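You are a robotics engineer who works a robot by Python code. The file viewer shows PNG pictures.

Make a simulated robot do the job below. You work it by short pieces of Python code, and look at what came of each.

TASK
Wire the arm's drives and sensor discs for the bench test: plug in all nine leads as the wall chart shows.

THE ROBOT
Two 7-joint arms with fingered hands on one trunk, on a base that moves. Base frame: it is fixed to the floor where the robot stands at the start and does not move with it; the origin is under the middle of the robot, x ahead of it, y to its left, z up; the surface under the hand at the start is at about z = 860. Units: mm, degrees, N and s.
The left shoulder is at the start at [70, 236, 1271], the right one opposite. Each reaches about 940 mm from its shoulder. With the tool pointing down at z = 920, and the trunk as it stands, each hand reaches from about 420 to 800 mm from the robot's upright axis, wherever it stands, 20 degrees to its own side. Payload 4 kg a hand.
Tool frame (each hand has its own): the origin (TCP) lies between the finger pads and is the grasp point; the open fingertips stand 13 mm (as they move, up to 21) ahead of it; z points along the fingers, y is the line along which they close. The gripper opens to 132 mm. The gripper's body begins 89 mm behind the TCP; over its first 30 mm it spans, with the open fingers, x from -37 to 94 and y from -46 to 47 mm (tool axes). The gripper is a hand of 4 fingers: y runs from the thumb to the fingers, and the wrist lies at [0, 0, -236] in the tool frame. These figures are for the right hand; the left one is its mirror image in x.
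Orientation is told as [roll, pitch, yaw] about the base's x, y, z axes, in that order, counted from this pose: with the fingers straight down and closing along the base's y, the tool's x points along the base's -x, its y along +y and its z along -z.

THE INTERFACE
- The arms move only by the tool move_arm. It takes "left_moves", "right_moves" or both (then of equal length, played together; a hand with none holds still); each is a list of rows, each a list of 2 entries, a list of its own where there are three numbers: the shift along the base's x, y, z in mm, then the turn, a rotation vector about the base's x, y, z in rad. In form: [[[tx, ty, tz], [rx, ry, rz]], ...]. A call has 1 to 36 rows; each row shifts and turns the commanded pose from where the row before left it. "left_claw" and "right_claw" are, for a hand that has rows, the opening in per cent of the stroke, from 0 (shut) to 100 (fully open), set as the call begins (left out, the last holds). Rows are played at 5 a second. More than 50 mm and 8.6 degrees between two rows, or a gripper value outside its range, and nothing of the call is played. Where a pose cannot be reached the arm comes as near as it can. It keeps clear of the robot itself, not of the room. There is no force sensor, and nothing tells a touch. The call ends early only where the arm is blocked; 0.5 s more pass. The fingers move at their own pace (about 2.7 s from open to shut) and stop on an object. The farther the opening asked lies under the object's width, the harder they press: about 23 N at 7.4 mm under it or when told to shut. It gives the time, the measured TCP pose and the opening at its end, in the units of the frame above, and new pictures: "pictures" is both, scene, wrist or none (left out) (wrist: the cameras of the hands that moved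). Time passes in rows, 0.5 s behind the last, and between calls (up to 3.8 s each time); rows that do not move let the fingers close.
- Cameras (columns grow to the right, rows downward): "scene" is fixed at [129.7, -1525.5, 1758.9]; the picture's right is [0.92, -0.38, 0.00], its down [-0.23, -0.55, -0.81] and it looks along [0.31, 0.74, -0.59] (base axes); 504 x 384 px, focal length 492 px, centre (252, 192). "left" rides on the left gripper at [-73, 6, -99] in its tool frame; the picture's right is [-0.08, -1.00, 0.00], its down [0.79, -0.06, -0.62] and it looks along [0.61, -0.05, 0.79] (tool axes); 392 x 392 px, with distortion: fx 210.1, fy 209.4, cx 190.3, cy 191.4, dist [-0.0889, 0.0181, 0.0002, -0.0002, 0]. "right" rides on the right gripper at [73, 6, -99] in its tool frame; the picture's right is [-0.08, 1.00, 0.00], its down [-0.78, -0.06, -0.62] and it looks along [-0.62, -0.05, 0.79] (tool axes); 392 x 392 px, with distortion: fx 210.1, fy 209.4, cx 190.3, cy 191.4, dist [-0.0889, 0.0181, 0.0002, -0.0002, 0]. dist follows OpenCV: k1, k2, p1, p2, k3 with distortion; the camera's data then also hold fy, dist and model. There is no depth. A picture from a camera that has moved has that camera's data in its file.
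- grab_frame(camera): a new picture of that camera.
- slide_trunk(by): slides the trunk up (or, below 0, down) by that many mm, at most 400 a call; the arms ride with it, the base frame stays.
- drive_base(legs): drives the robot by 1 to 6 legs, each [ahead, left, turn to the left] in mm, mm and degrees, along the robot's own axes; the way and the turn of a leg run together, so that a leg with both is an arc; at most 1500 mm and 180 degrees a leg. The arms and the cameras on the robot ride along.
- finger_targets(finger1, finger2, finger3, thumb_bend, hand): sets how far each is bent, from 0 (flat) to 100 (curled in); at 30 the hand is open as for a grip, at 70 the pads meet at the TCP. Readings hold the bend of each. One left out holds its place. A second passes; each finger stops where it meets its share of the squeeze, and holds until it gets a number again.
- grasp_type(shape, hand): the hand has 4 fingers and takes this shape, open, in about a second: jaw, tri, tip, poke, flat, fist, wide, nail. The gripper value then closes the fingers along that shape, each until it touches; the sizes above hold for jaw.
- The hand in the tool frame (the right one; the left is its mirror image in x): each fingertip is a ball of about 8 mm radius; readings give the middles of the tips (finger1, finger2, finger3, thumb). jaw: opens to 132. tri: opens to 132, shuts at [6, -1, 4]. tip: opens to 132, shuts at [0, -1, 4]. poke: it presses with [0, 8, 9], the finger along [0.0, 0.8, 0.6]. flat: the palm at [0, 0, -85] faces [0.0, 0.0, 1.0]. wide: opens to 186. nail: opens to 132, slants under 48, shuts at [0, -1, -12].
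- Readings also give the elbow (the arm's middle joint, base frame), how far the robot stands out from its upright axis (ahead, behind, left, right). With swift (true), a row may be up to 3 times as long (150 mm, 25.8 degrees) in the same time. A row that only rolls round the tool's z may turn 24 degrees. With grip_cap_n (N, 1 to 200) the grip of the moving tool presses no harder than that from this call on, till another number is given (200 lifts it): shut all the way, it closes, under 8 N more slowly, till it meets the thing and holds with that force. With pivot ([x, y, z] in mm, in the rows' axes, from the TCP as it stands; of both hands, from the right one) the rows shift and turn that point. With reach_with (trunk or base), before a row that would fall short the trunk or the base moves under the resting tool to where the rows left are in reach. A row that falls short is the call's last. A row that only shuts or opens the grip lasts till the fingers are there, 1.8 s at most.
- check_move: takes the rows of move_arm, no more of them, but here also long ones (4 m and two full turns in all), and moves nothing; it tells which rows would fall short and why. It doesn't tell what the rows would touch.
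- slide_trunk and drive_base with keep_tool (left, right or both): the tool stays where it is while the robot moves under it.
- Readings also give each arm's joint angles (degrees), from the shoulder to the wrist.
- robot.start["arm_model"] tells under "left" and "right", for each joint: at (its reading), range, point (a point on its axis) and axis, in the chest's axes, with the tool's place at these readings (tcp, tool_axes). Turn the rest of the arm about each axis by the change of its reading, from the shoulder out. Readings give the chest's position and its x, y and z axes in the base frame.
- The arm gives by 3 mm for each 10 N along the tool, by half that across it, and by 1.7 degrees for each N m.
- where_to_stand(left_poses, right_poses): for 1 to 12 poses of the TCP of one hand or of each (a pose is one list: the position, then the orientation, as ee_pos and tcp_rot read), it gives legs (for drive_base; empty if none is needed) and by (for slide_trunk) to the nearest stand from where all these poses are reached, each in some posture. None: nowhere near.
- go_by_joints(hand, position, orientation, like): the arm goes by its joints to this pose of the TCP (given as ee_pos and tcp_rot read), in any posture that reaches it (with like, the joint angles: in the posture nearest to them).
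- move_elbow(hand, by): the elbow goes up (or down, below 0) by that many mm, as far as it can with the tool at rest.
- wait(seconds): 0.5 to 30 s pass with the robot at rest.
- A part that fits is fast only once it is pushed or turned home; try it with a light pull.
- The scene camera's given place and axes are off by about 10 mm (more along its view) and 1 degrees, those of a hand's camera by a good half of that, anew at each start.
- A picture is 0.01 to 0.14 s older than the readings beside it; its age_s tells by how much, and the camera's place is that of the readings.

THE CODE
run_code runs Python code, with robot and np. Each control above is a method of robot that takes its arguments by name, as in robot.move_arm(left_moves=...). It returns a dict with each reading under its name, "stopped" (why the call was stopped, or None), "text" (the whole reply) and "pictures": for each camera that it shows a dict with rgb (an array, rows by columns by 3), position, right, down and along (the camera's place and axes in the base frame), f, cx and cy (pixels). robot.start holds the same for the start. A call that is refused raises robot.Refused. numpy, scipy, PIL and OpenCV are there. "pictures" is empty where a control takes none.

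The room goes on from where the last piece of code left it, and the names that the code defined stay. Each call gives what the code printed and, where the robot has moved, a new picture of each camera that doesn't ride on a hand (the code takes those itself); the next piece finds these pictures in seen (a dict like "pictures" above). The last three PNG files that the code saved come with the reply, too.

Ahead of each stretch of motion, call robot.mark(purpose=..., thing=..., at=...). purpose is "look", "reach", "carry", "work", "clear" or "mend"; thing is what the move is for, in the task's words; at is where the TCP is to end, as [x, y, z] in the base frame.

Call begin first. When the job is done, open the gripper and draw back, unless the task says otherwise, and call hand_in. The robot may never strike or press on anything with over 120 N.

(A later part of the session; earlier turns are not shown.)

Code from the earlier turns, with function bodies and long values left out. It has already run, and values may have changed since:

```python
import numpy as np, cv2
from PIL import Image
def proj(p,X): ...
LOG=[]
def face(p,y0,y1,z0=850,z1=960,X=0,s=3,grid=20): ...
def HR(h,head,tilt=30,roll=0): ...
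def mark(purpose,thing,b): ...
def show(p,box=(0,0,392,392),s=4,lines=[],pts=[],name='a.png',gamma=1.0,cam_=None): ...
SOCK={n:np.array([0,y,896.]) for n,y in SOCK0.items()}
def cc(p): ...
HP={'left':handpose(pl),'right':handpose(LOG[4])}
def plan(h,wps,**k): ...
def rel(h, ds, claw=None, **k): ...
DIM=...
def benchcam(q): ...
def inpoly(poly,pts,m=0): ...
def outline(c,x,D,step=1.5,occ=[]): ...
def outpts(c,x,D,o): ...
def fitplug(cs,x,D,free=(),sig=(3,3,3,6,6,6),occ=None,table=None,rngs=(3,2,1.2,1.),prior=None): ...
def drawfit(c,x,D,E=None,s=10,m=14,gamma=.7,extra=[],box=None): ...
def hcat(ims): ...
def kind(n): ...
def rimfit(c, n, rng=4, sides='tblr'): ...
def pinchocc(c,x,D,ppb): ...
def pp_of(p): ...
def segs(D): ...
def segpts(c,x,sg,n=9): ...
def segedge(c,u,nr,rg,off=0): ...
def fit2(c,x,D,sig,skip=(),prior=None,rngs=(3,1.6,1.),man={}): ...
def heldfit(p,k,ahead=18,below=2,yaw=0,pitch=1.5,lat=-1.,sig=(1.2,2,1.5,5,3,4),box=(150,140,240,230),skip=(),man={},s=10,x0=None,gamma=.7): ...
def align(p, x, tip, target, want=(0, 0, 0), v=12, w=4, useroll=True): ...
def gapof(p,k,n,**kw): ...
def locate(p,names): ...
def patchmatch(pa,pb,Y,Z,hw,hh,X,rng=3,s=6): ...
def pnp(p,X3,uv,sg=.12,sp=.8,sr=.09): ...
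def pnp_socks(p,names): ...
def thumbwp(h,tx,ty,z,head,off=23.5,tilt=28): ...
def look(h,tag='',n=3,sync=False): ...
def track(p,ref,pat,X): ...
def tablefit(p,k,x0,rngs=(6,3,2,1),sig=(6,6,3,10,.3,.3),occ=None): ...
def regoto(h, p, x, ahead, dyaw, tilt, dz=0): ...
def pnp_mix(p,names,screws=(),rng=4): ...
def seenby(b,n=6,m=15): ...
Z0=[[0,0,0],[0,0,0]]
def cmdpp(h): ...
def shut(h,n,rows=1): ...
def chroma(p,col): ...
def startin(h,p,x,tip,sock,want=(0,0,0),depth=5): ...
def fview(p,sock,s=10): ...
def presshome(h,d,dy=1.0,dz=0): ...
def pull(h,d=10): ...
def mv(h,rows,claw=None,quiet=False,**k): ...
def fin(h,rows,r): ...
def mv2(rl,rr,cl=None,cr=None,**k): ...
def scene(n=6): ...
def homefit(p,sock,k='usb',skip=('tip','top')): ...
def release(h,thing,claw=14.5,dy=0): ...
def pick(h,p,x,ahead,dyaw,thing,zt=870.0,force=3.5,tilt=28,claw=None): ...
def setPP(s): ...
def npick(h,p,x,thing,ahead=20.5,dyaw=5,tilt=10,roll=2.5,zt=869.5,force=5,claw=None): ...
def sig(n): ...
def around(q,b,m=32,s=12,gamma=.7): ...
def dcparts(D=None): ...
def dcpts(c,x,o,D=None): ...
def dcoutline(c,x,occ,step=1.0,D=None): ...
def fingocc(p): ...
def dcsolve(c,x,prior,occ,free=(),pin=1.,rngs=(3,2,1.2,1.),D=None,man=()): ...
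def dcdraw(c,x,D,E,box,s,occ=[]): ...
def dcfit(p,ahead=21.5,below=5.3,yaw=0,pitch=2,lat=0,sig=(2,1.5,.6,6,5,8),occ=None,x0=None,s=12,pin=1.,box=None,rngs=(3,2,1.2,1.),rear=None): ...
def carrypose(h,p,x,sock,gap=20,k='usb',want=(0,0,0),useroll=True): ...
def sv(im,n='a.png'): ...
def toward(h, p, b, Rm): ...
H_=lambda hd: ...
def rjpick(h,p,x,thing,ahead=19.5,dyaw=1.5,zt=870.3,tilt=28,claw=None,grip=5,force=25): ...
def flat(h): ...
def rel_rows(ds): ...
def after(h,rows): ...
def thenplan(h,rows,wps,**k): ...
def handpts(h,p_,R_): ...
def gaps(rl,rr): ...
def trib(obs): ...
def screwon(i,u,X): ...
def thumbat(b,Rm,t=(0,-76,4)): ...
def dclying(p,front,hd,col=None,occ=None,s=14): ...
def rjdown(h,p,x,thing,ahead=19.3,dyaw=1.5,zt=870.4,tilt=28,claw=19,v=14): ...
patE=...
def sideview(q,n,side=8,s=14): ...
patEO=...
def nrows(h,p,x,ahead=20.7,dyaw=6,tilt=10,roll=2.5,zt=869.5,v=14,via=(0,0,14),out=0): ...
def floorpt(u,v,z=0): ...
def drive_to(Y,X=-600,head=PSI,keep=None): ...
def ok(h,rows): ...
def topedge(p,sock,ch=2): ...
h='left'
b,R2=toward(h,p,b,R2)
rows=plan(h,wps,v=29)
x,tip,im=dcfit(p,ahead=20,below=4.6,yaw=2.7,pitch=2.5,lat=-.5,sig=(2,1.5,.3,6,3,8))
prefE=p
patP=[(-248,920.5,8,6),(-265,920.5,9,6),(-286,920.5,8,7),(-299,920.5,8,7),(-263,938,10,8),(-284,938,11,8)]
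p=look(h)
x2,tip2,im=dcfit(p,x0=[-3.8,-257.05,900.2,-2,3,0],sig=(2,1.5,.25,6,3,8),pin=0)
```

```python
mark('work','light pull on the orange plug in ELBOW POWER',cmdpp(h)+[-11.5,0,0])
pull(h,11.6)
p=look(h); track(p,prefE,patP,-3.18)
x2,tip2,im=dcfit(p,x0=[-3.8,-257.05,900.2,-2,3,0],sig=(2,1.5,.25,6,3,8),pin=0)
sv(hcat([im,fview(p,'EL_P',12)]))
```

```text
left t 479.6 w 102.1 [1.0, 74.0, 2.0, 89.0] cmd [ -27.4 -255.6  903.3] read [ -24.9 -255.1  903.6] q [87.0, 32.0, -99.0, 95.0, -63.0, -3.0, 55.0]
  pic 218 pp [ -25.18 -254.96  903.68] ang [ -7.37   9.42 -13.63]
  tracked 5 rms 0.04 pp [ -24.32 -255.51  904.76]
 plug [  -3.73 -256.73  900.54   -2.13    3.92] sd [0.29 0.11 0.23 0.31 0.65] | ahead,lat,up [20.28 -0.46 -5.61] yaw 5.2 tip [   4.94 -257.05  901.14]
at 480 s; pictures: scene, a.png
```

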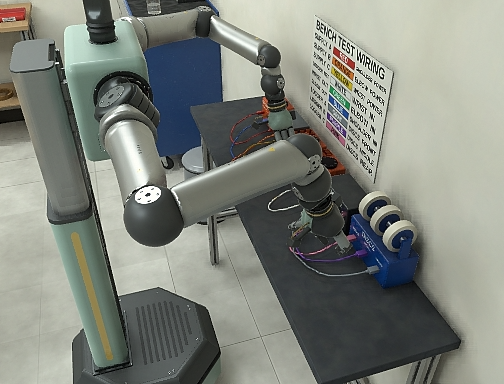

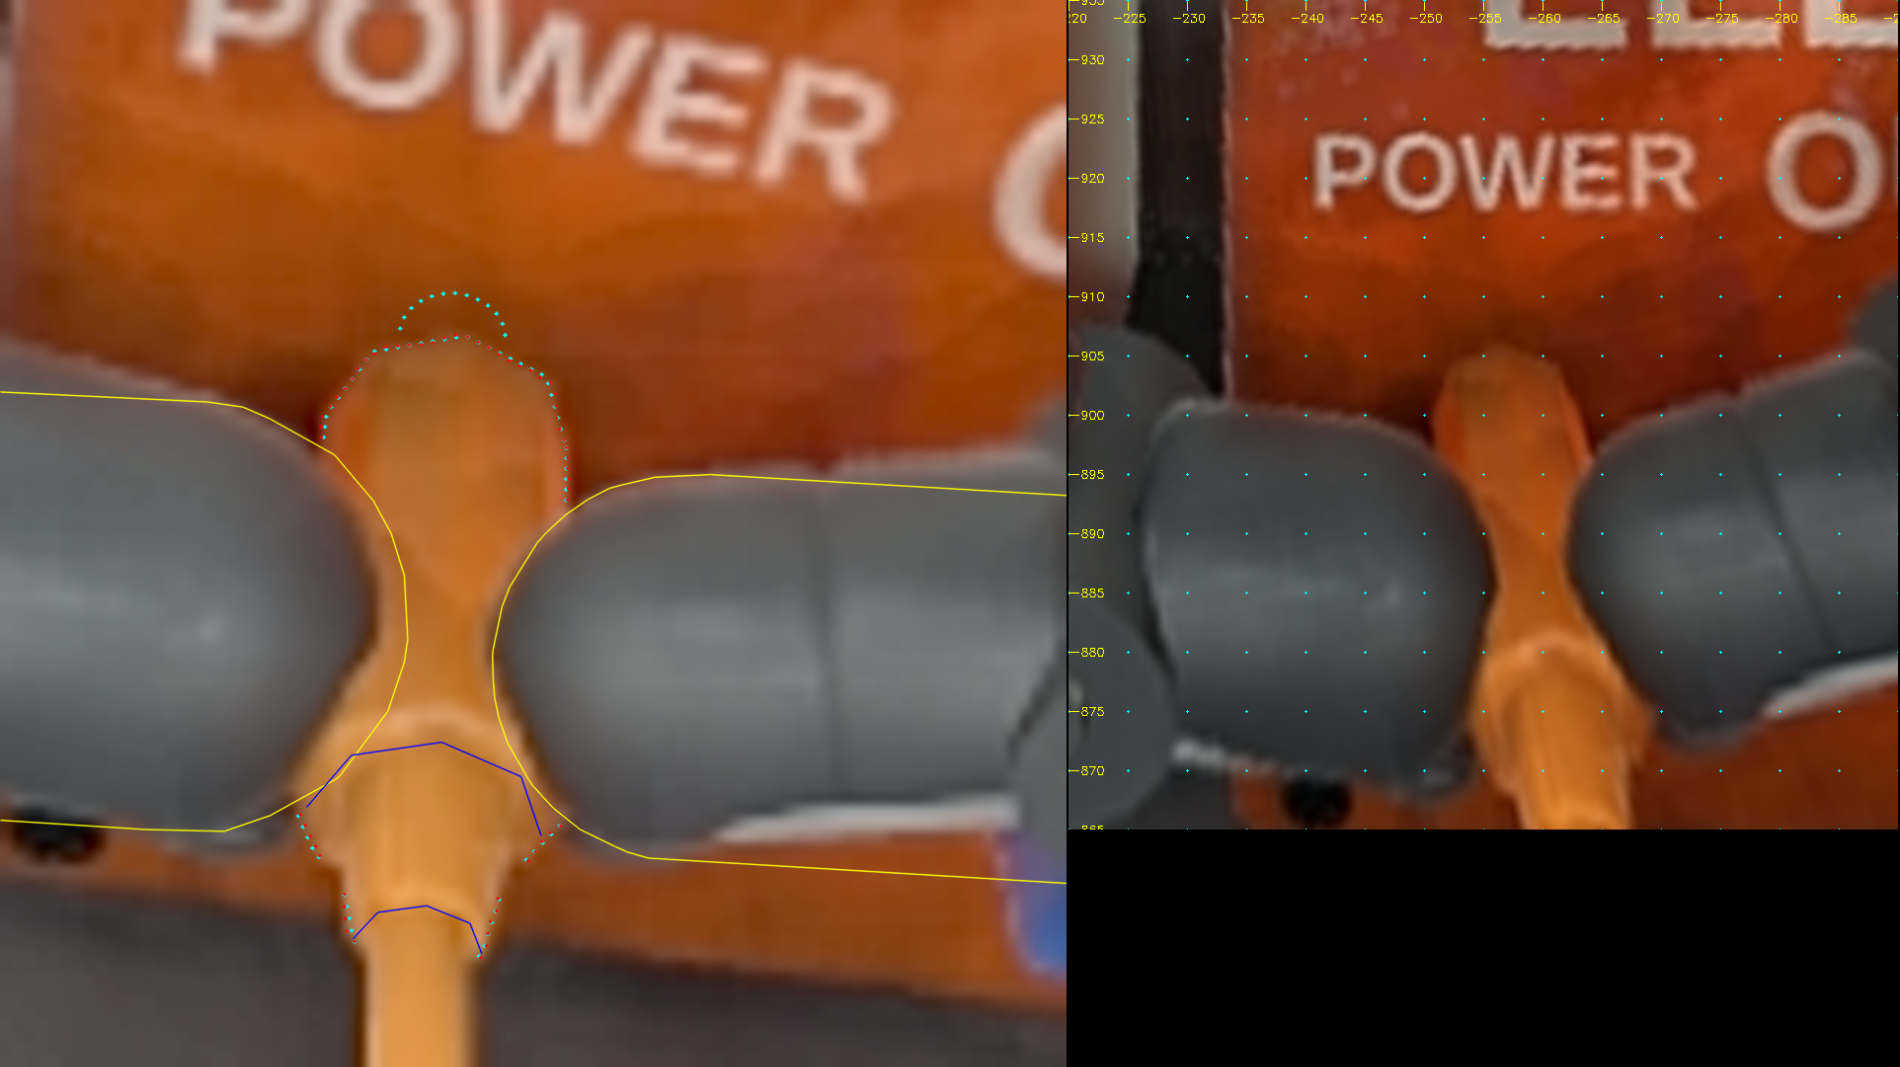

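```python
setPP('nail')
r1=rel_rows([(2,0,0),(0,0,0),(0,.5,2),(-2,2,9)])
gF=np.array([-150,-50,1000.])
rl=thenplan('left',r1,[(np.array([-55,-235,948.]),HR('left',-10,12,-9)),(gF,HR('left',-30,18,0))],v=34)
rr=plan('right',[(cmdpp('right')+[-35,0,10],HP['right'][1])],v=5)
print(len(rl),len(rr)); n=max(len(rl)-6,len(rr),13)
rl2=rl[6:]+[Z0]*(n-len(rl)+6); rr2=rr+[Z0]*(n-len(rr))
t=robot.check_move(left_moves=rl[:6]+rl2,right_moves=[Z0]*6+rr2)['text']; print(t); gaps(rl,[])
assert 'every row is in reach' in t
mark('clear','orange lead plug in ELBOW POWER',gF)
mv('left',rl[:6],17)
mv2(rl2,rr2,100,100)
pl=look('left',n=5); pr=look('right',n=5)
sv(show(pl,(0,0,392,392),4,name=None,gamma=.75)); sv(show(pr,(0,0,392,392),4,name=None,gamma=.75),'b.png')
q=scene(8); im=Image.fromarray(q['rgb']).crop((180,70,460,320)).resize((280*6,250*6),Image.BICUBIC); sv(np.array(im),'c.png')
```

```text
13 9
every row is in reach
left fingertips at the last pose, as now bent (base frame): [[565.0, -111.0, 993.0], [635.0, -46.0, 1000.0], [602.0, -134.0, 1006.0], [647.0, -28.0, 1001.0]]
right fingertips at the last pose, as now bent (base frame): [[504.0, -728.0, 1016.0], [559.0, -796.0, 1009.0], [544.0, -714.0, 1033.0], [573.0, -835.0, 1010.0]]
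gaps [378, 378, 378, 378, 378, 380, 391, 412, 437, 464, 492, 521, 546, 557]
left t 481.5 w 21.8 [2.0, 69.0, 1.0, 53.0] cmd [ -56.9 -228.1  947.3] read [ -57.9 -230.   950.5] q [93.0, 38.0, -99.0, 108.0, -68.0, -6.0, 60.0]
left t 484.2 w 131.3 [2.0, 30.0, 1.0, 30.0] cmd [-150.  -50. 1000.] read [-151.4  -51.1 1001.6] q [99.0, 75.0, -96.0, 133.0, -74.0, -5.0, 28.0]
right t 484.2 w 132.0 [1.0, 30.0, 1.0, 30.0] cmd [-169.6 -834.4 1023.3] read [-168.7 -831.9 1023.1] q [120.0, 100.0, -109.0, 116.0, -80.0, 3.0, -7.0]
  pic 219 pp [-151.35  -50.62 1001.78] ang [-29.77  18.26  -0.03]
  pic 220 pp [-168.7  -832.55 1022.26] ang [24.92 22.14 -0.14]
at 484 s; pictures: scene, a.png, b.png, c.png
```

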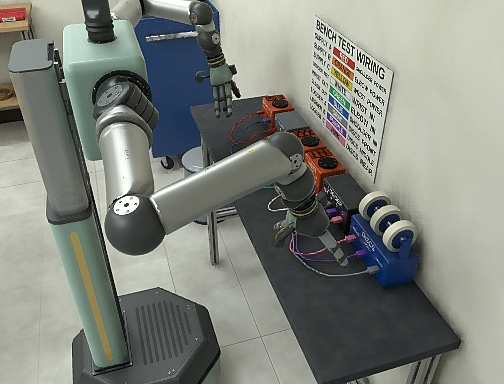

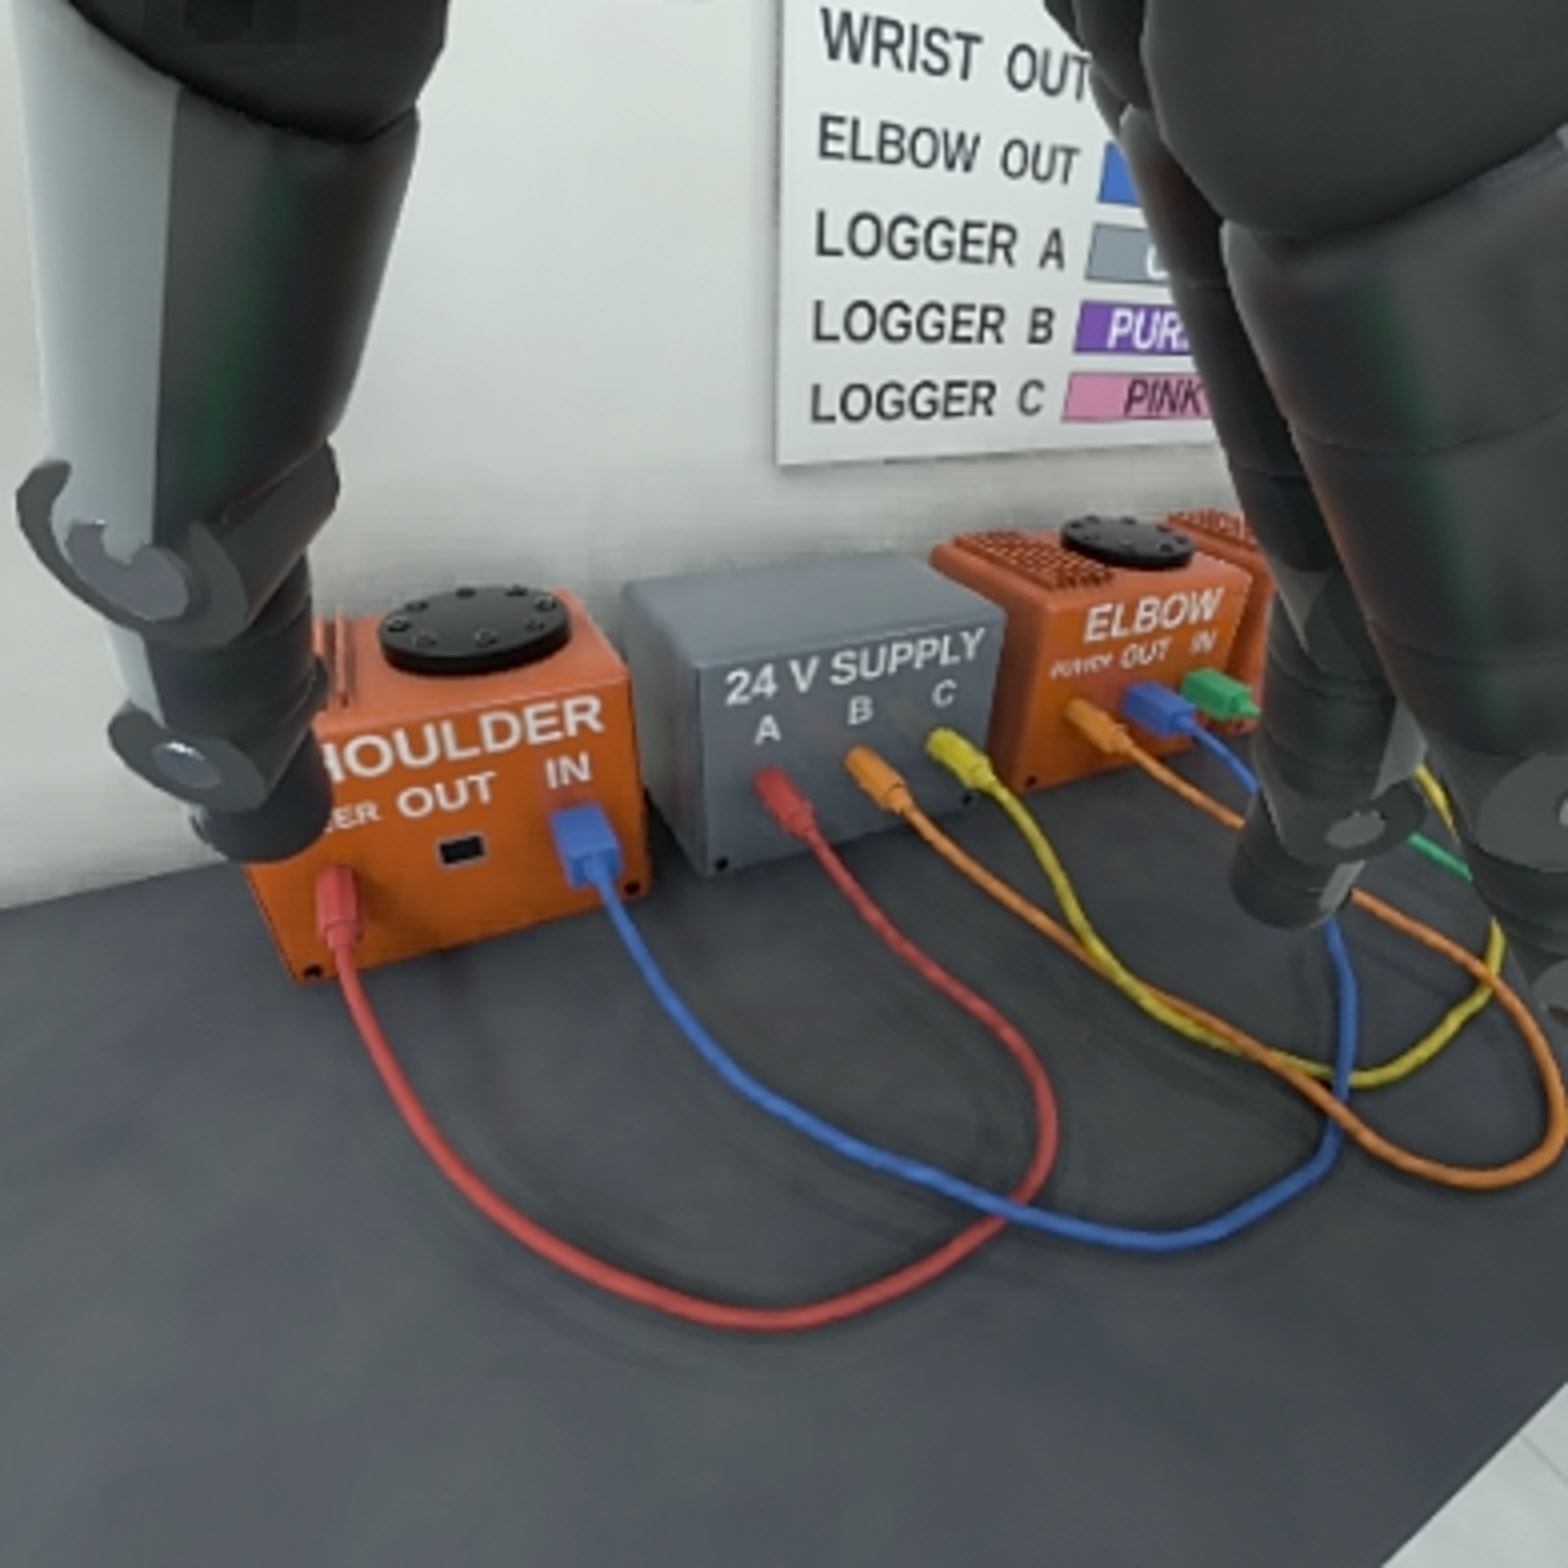

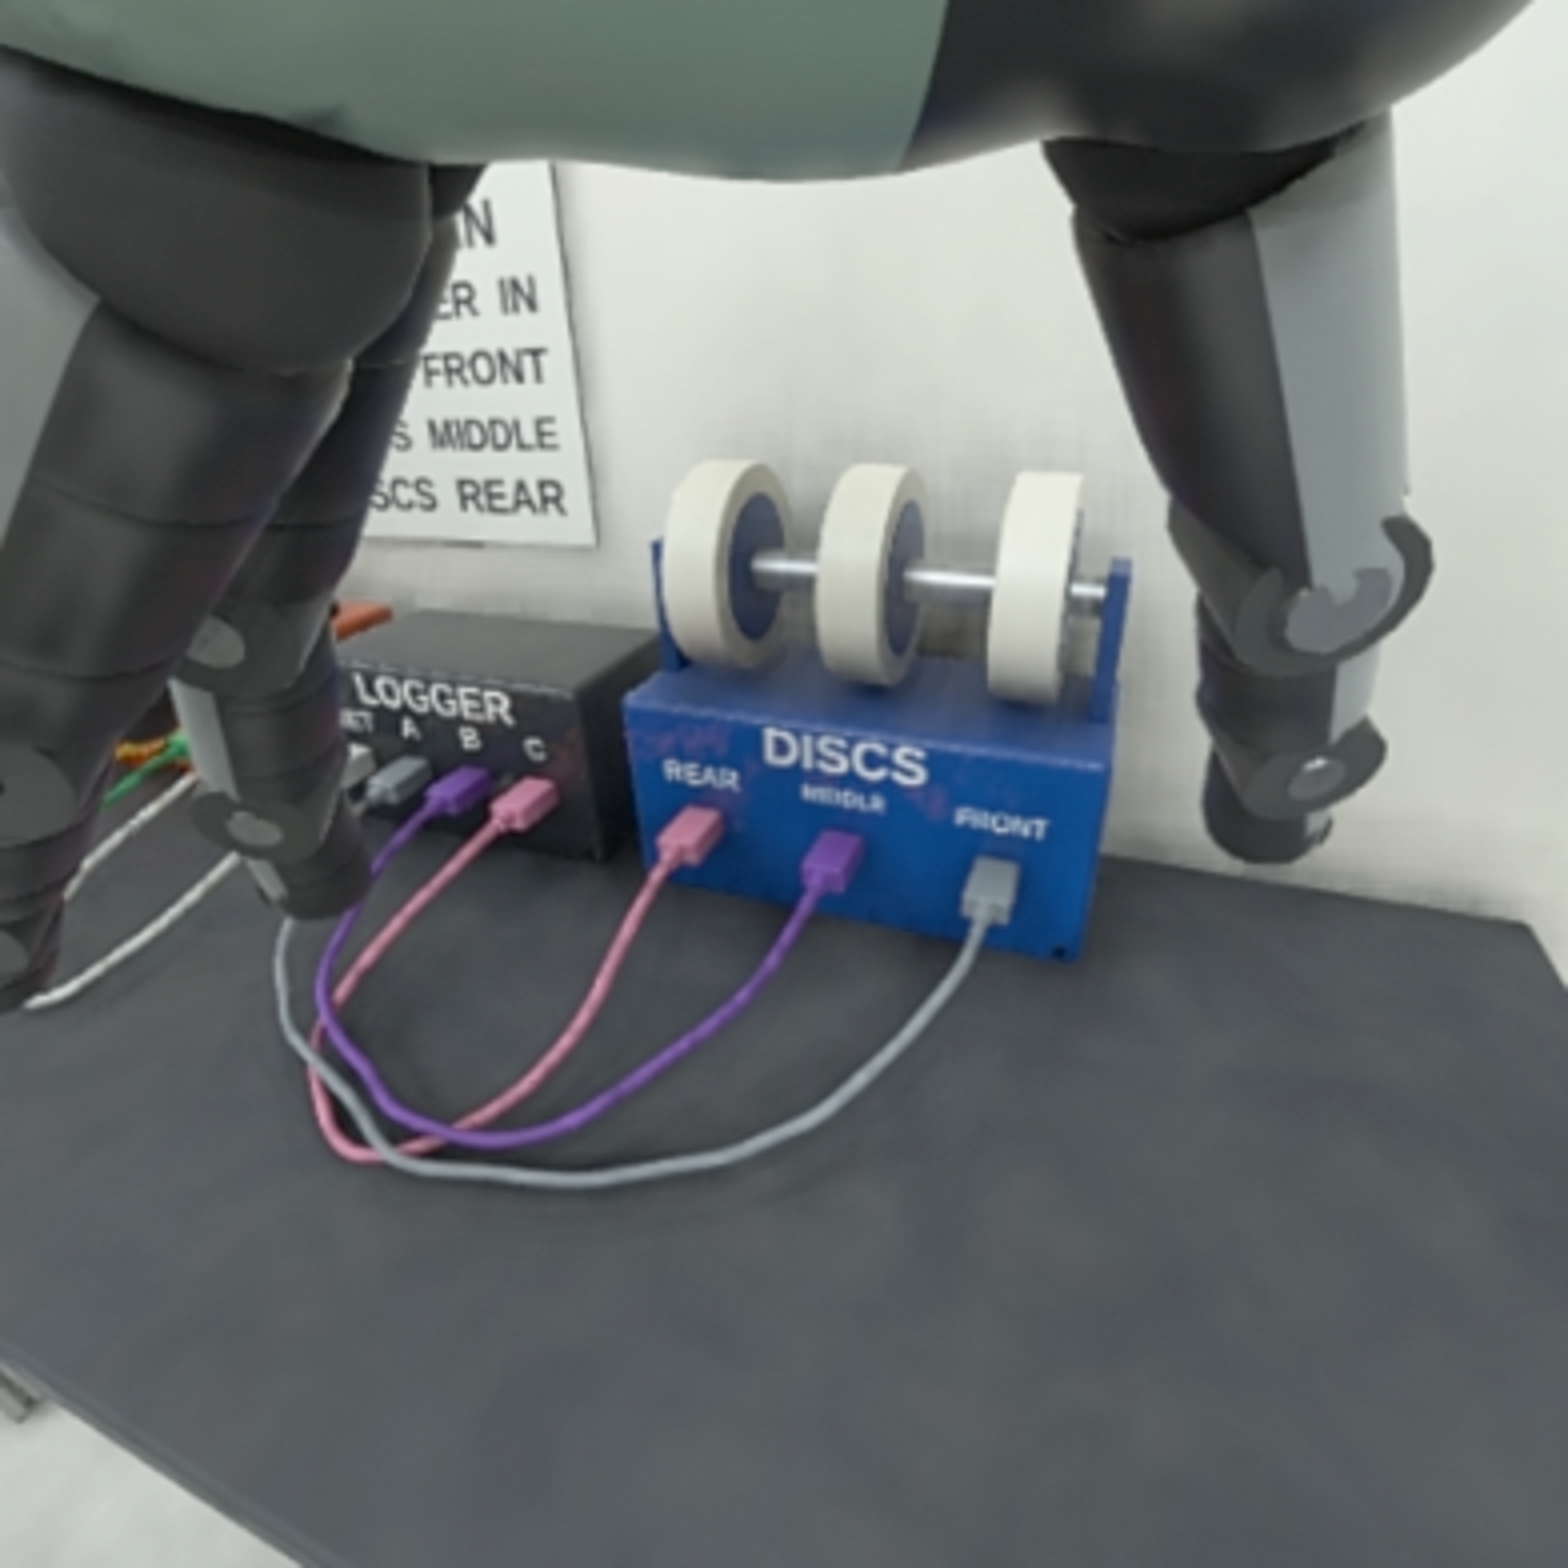

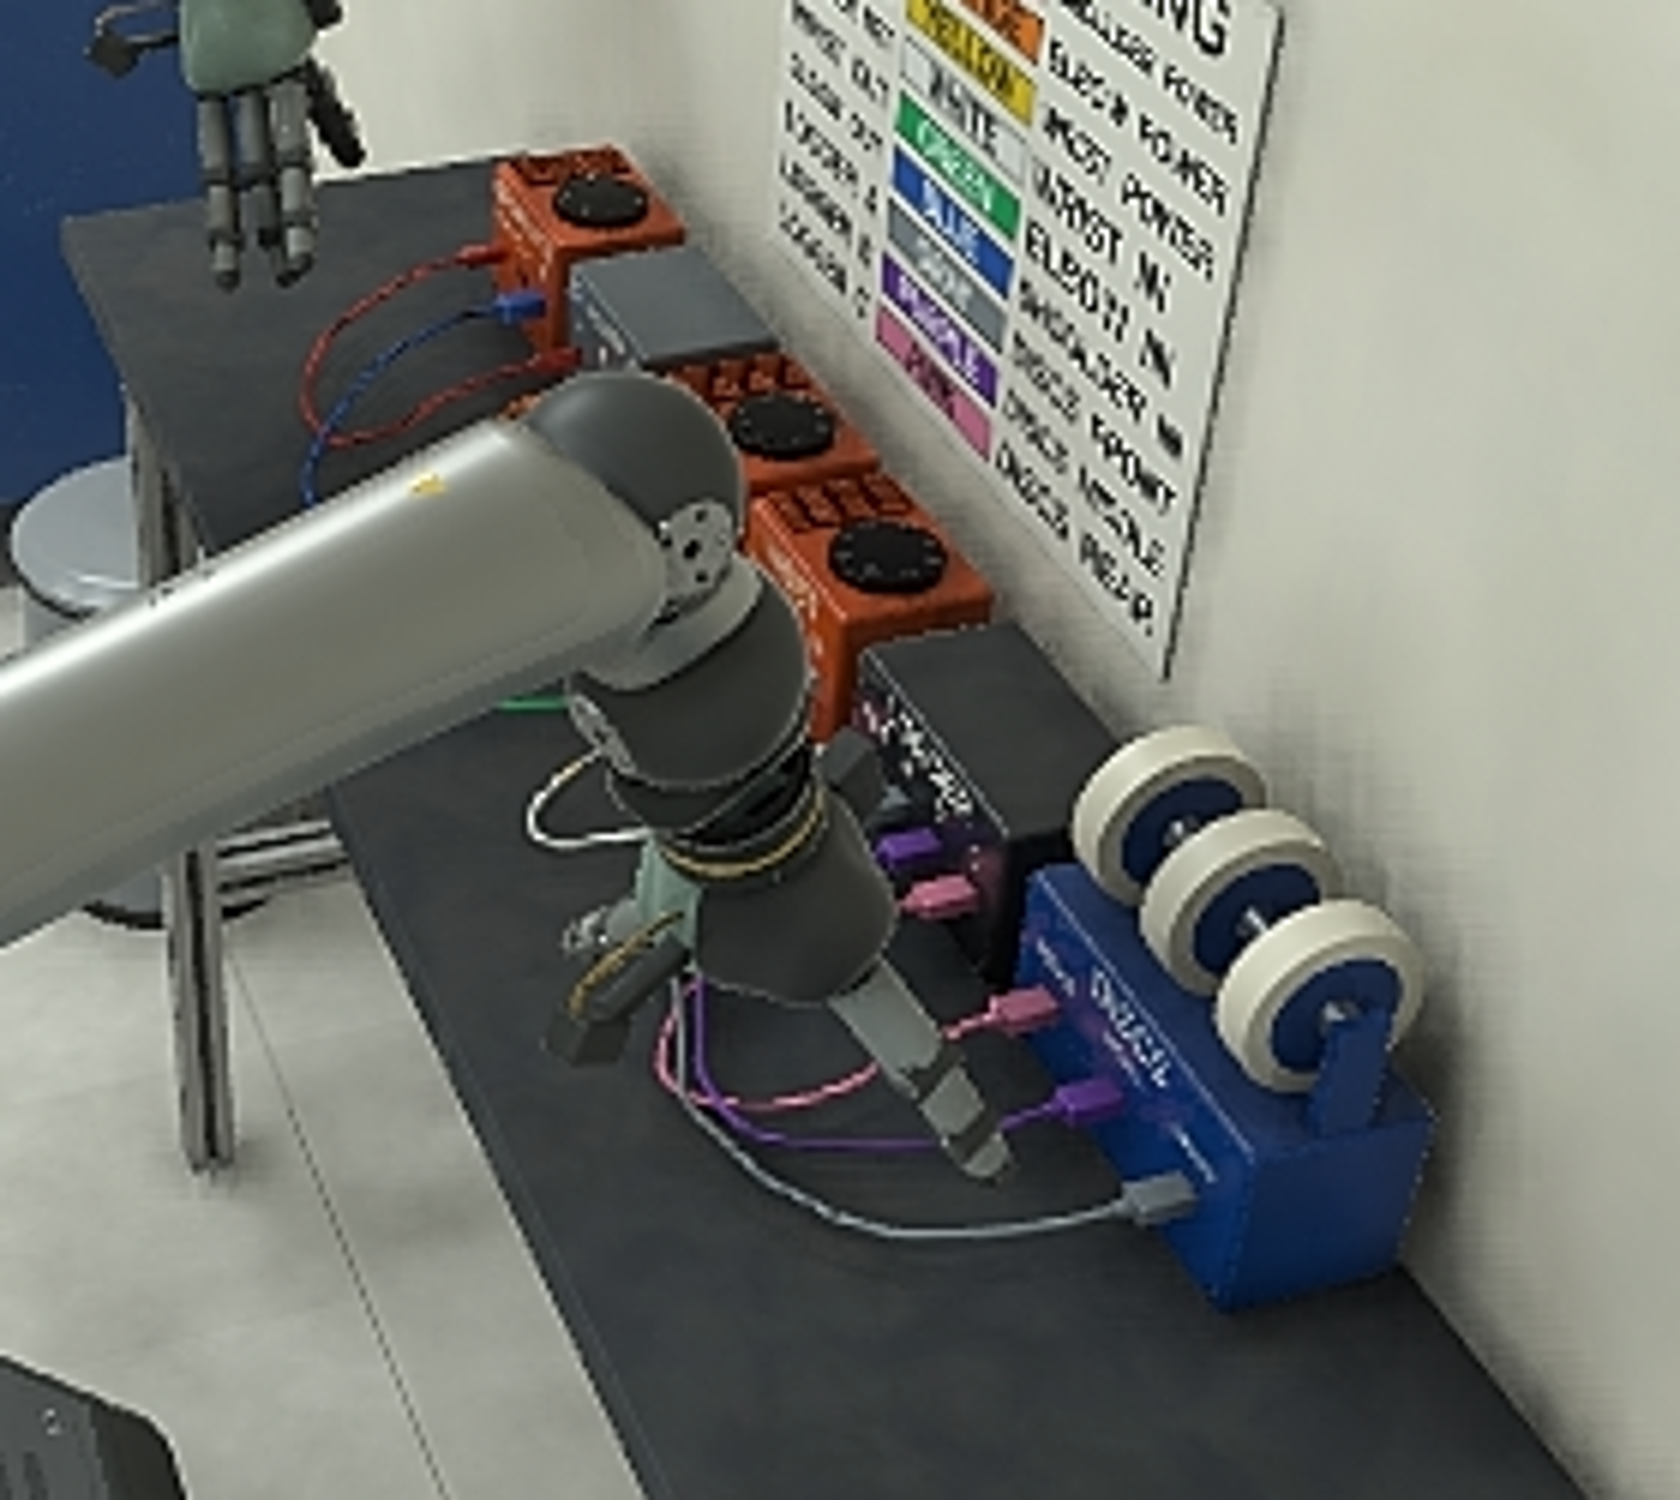

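```python
def tile(q,s,k):
    X,Y,Z=SOCK[s]; D=DIM[k]; c=benchcam(cc(q)); u=proj(c,np.array([X-13,Y,Z]))[0].round().astype(int); m=17
    box=(u[0]-m,u[1]-m,u[0]+m,u[1]+m); L=[]
    for dx in (0,-25.8):
        if k=='dc': a=np.linspace(0,2*np.pi,17); P=np.c_[np.full(17,X+dx),Y+6*np.cos(a),Z+6*np.sin(a)]
        else: P=np.array([[X+dx,Y+a*D['W']/2,Z+b*D['H']/2] for a,b in ((1,1),(-1,1),(-1,-1),(1,-1),(1,1))])
        L.append(proj(c,P))
    im=show(q,box,9,lines=L,name=None,gamma=.75).copy(); cv2.putText(im,f"{s} {q['i']}",(4,16),0,.55,(255,255,255),2); return im
T=[(219,'SH_P','dc'),(219,'SH_IN','rj'),(219,'SUP_A','dc'),(219,'SUP_B','dc'),(219,'SUP_C','dc'),(219,'EL_P','dc'),
   (219,'EL_OUT','rj'),(219,'EL_IN','rj'),(209,'WR_P','dc'),(209,'WR_OUT','rj'),(210,'WR_IN','rj'),(210,'NET','rj'),
   (220,'A','usb'),(220,'B','usb'),(220,'C','usb'),(220,'REAR','usb'),(220,'MID','usb'),(220,'FRONT','usb')]
ts=[tile(LOG[i],s,k) for i,s,k in T]
sv(np.vstack([np.hstack(ts[i:i+6]) for i in (0,6,12)]))
```

```text
at 484 s; pictures: a.png
```

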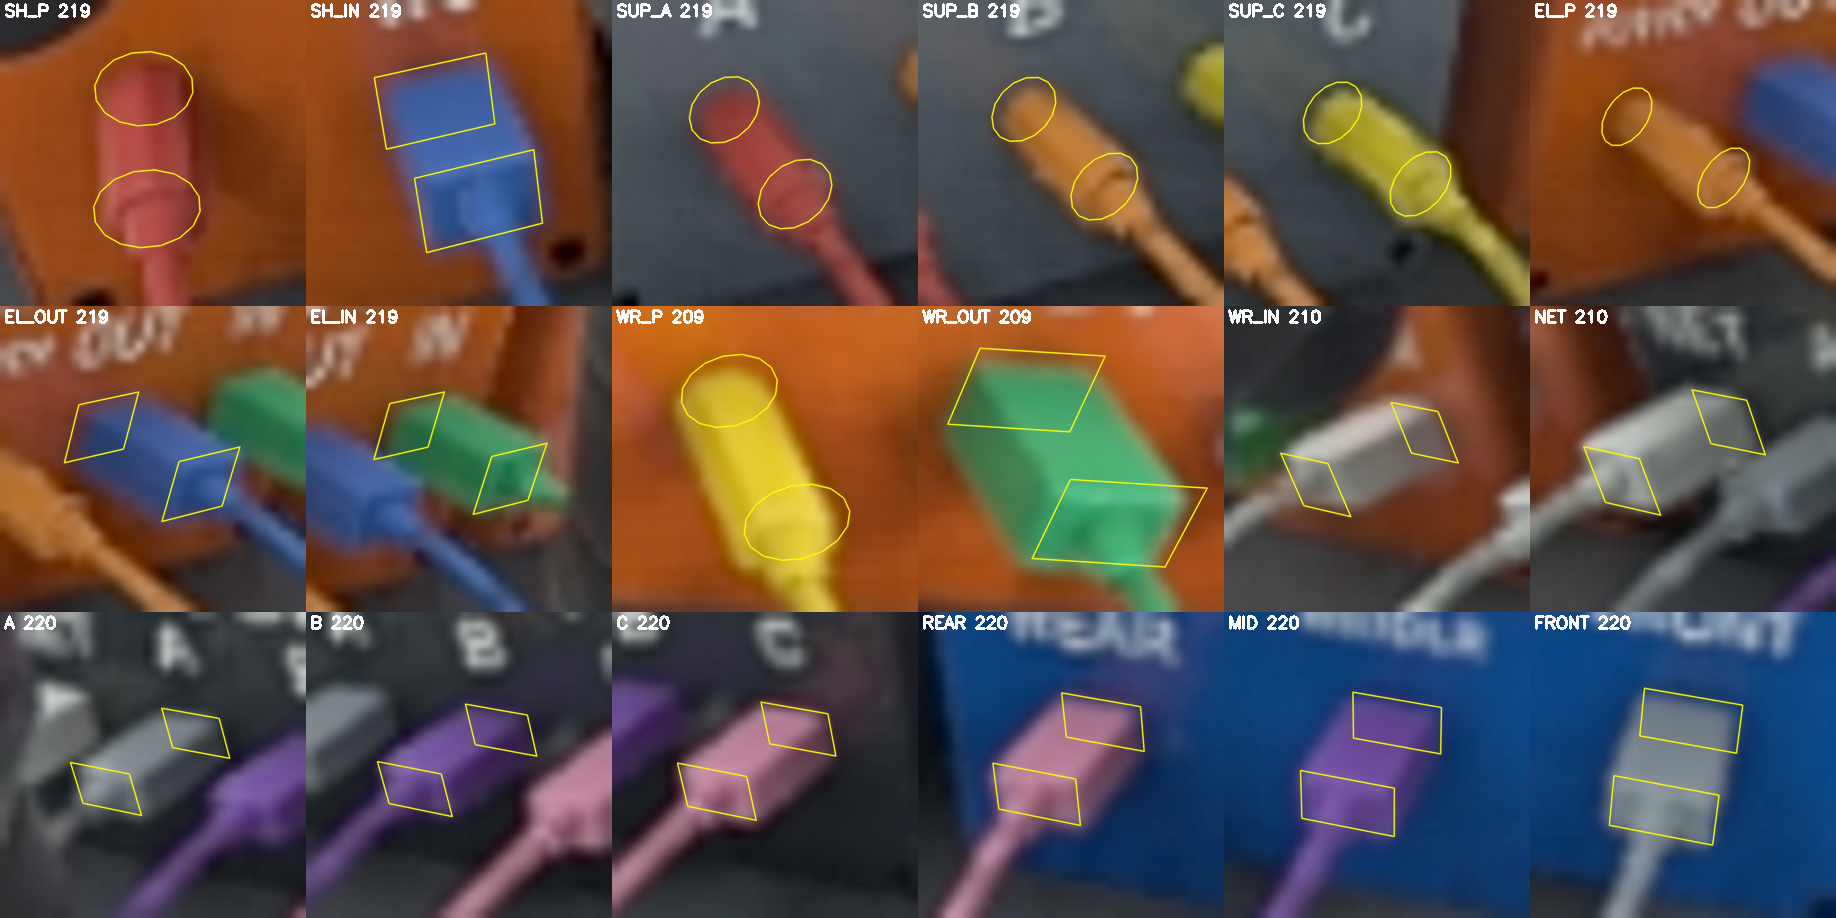

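Request:
hand_in()

```text
Handed in.
```

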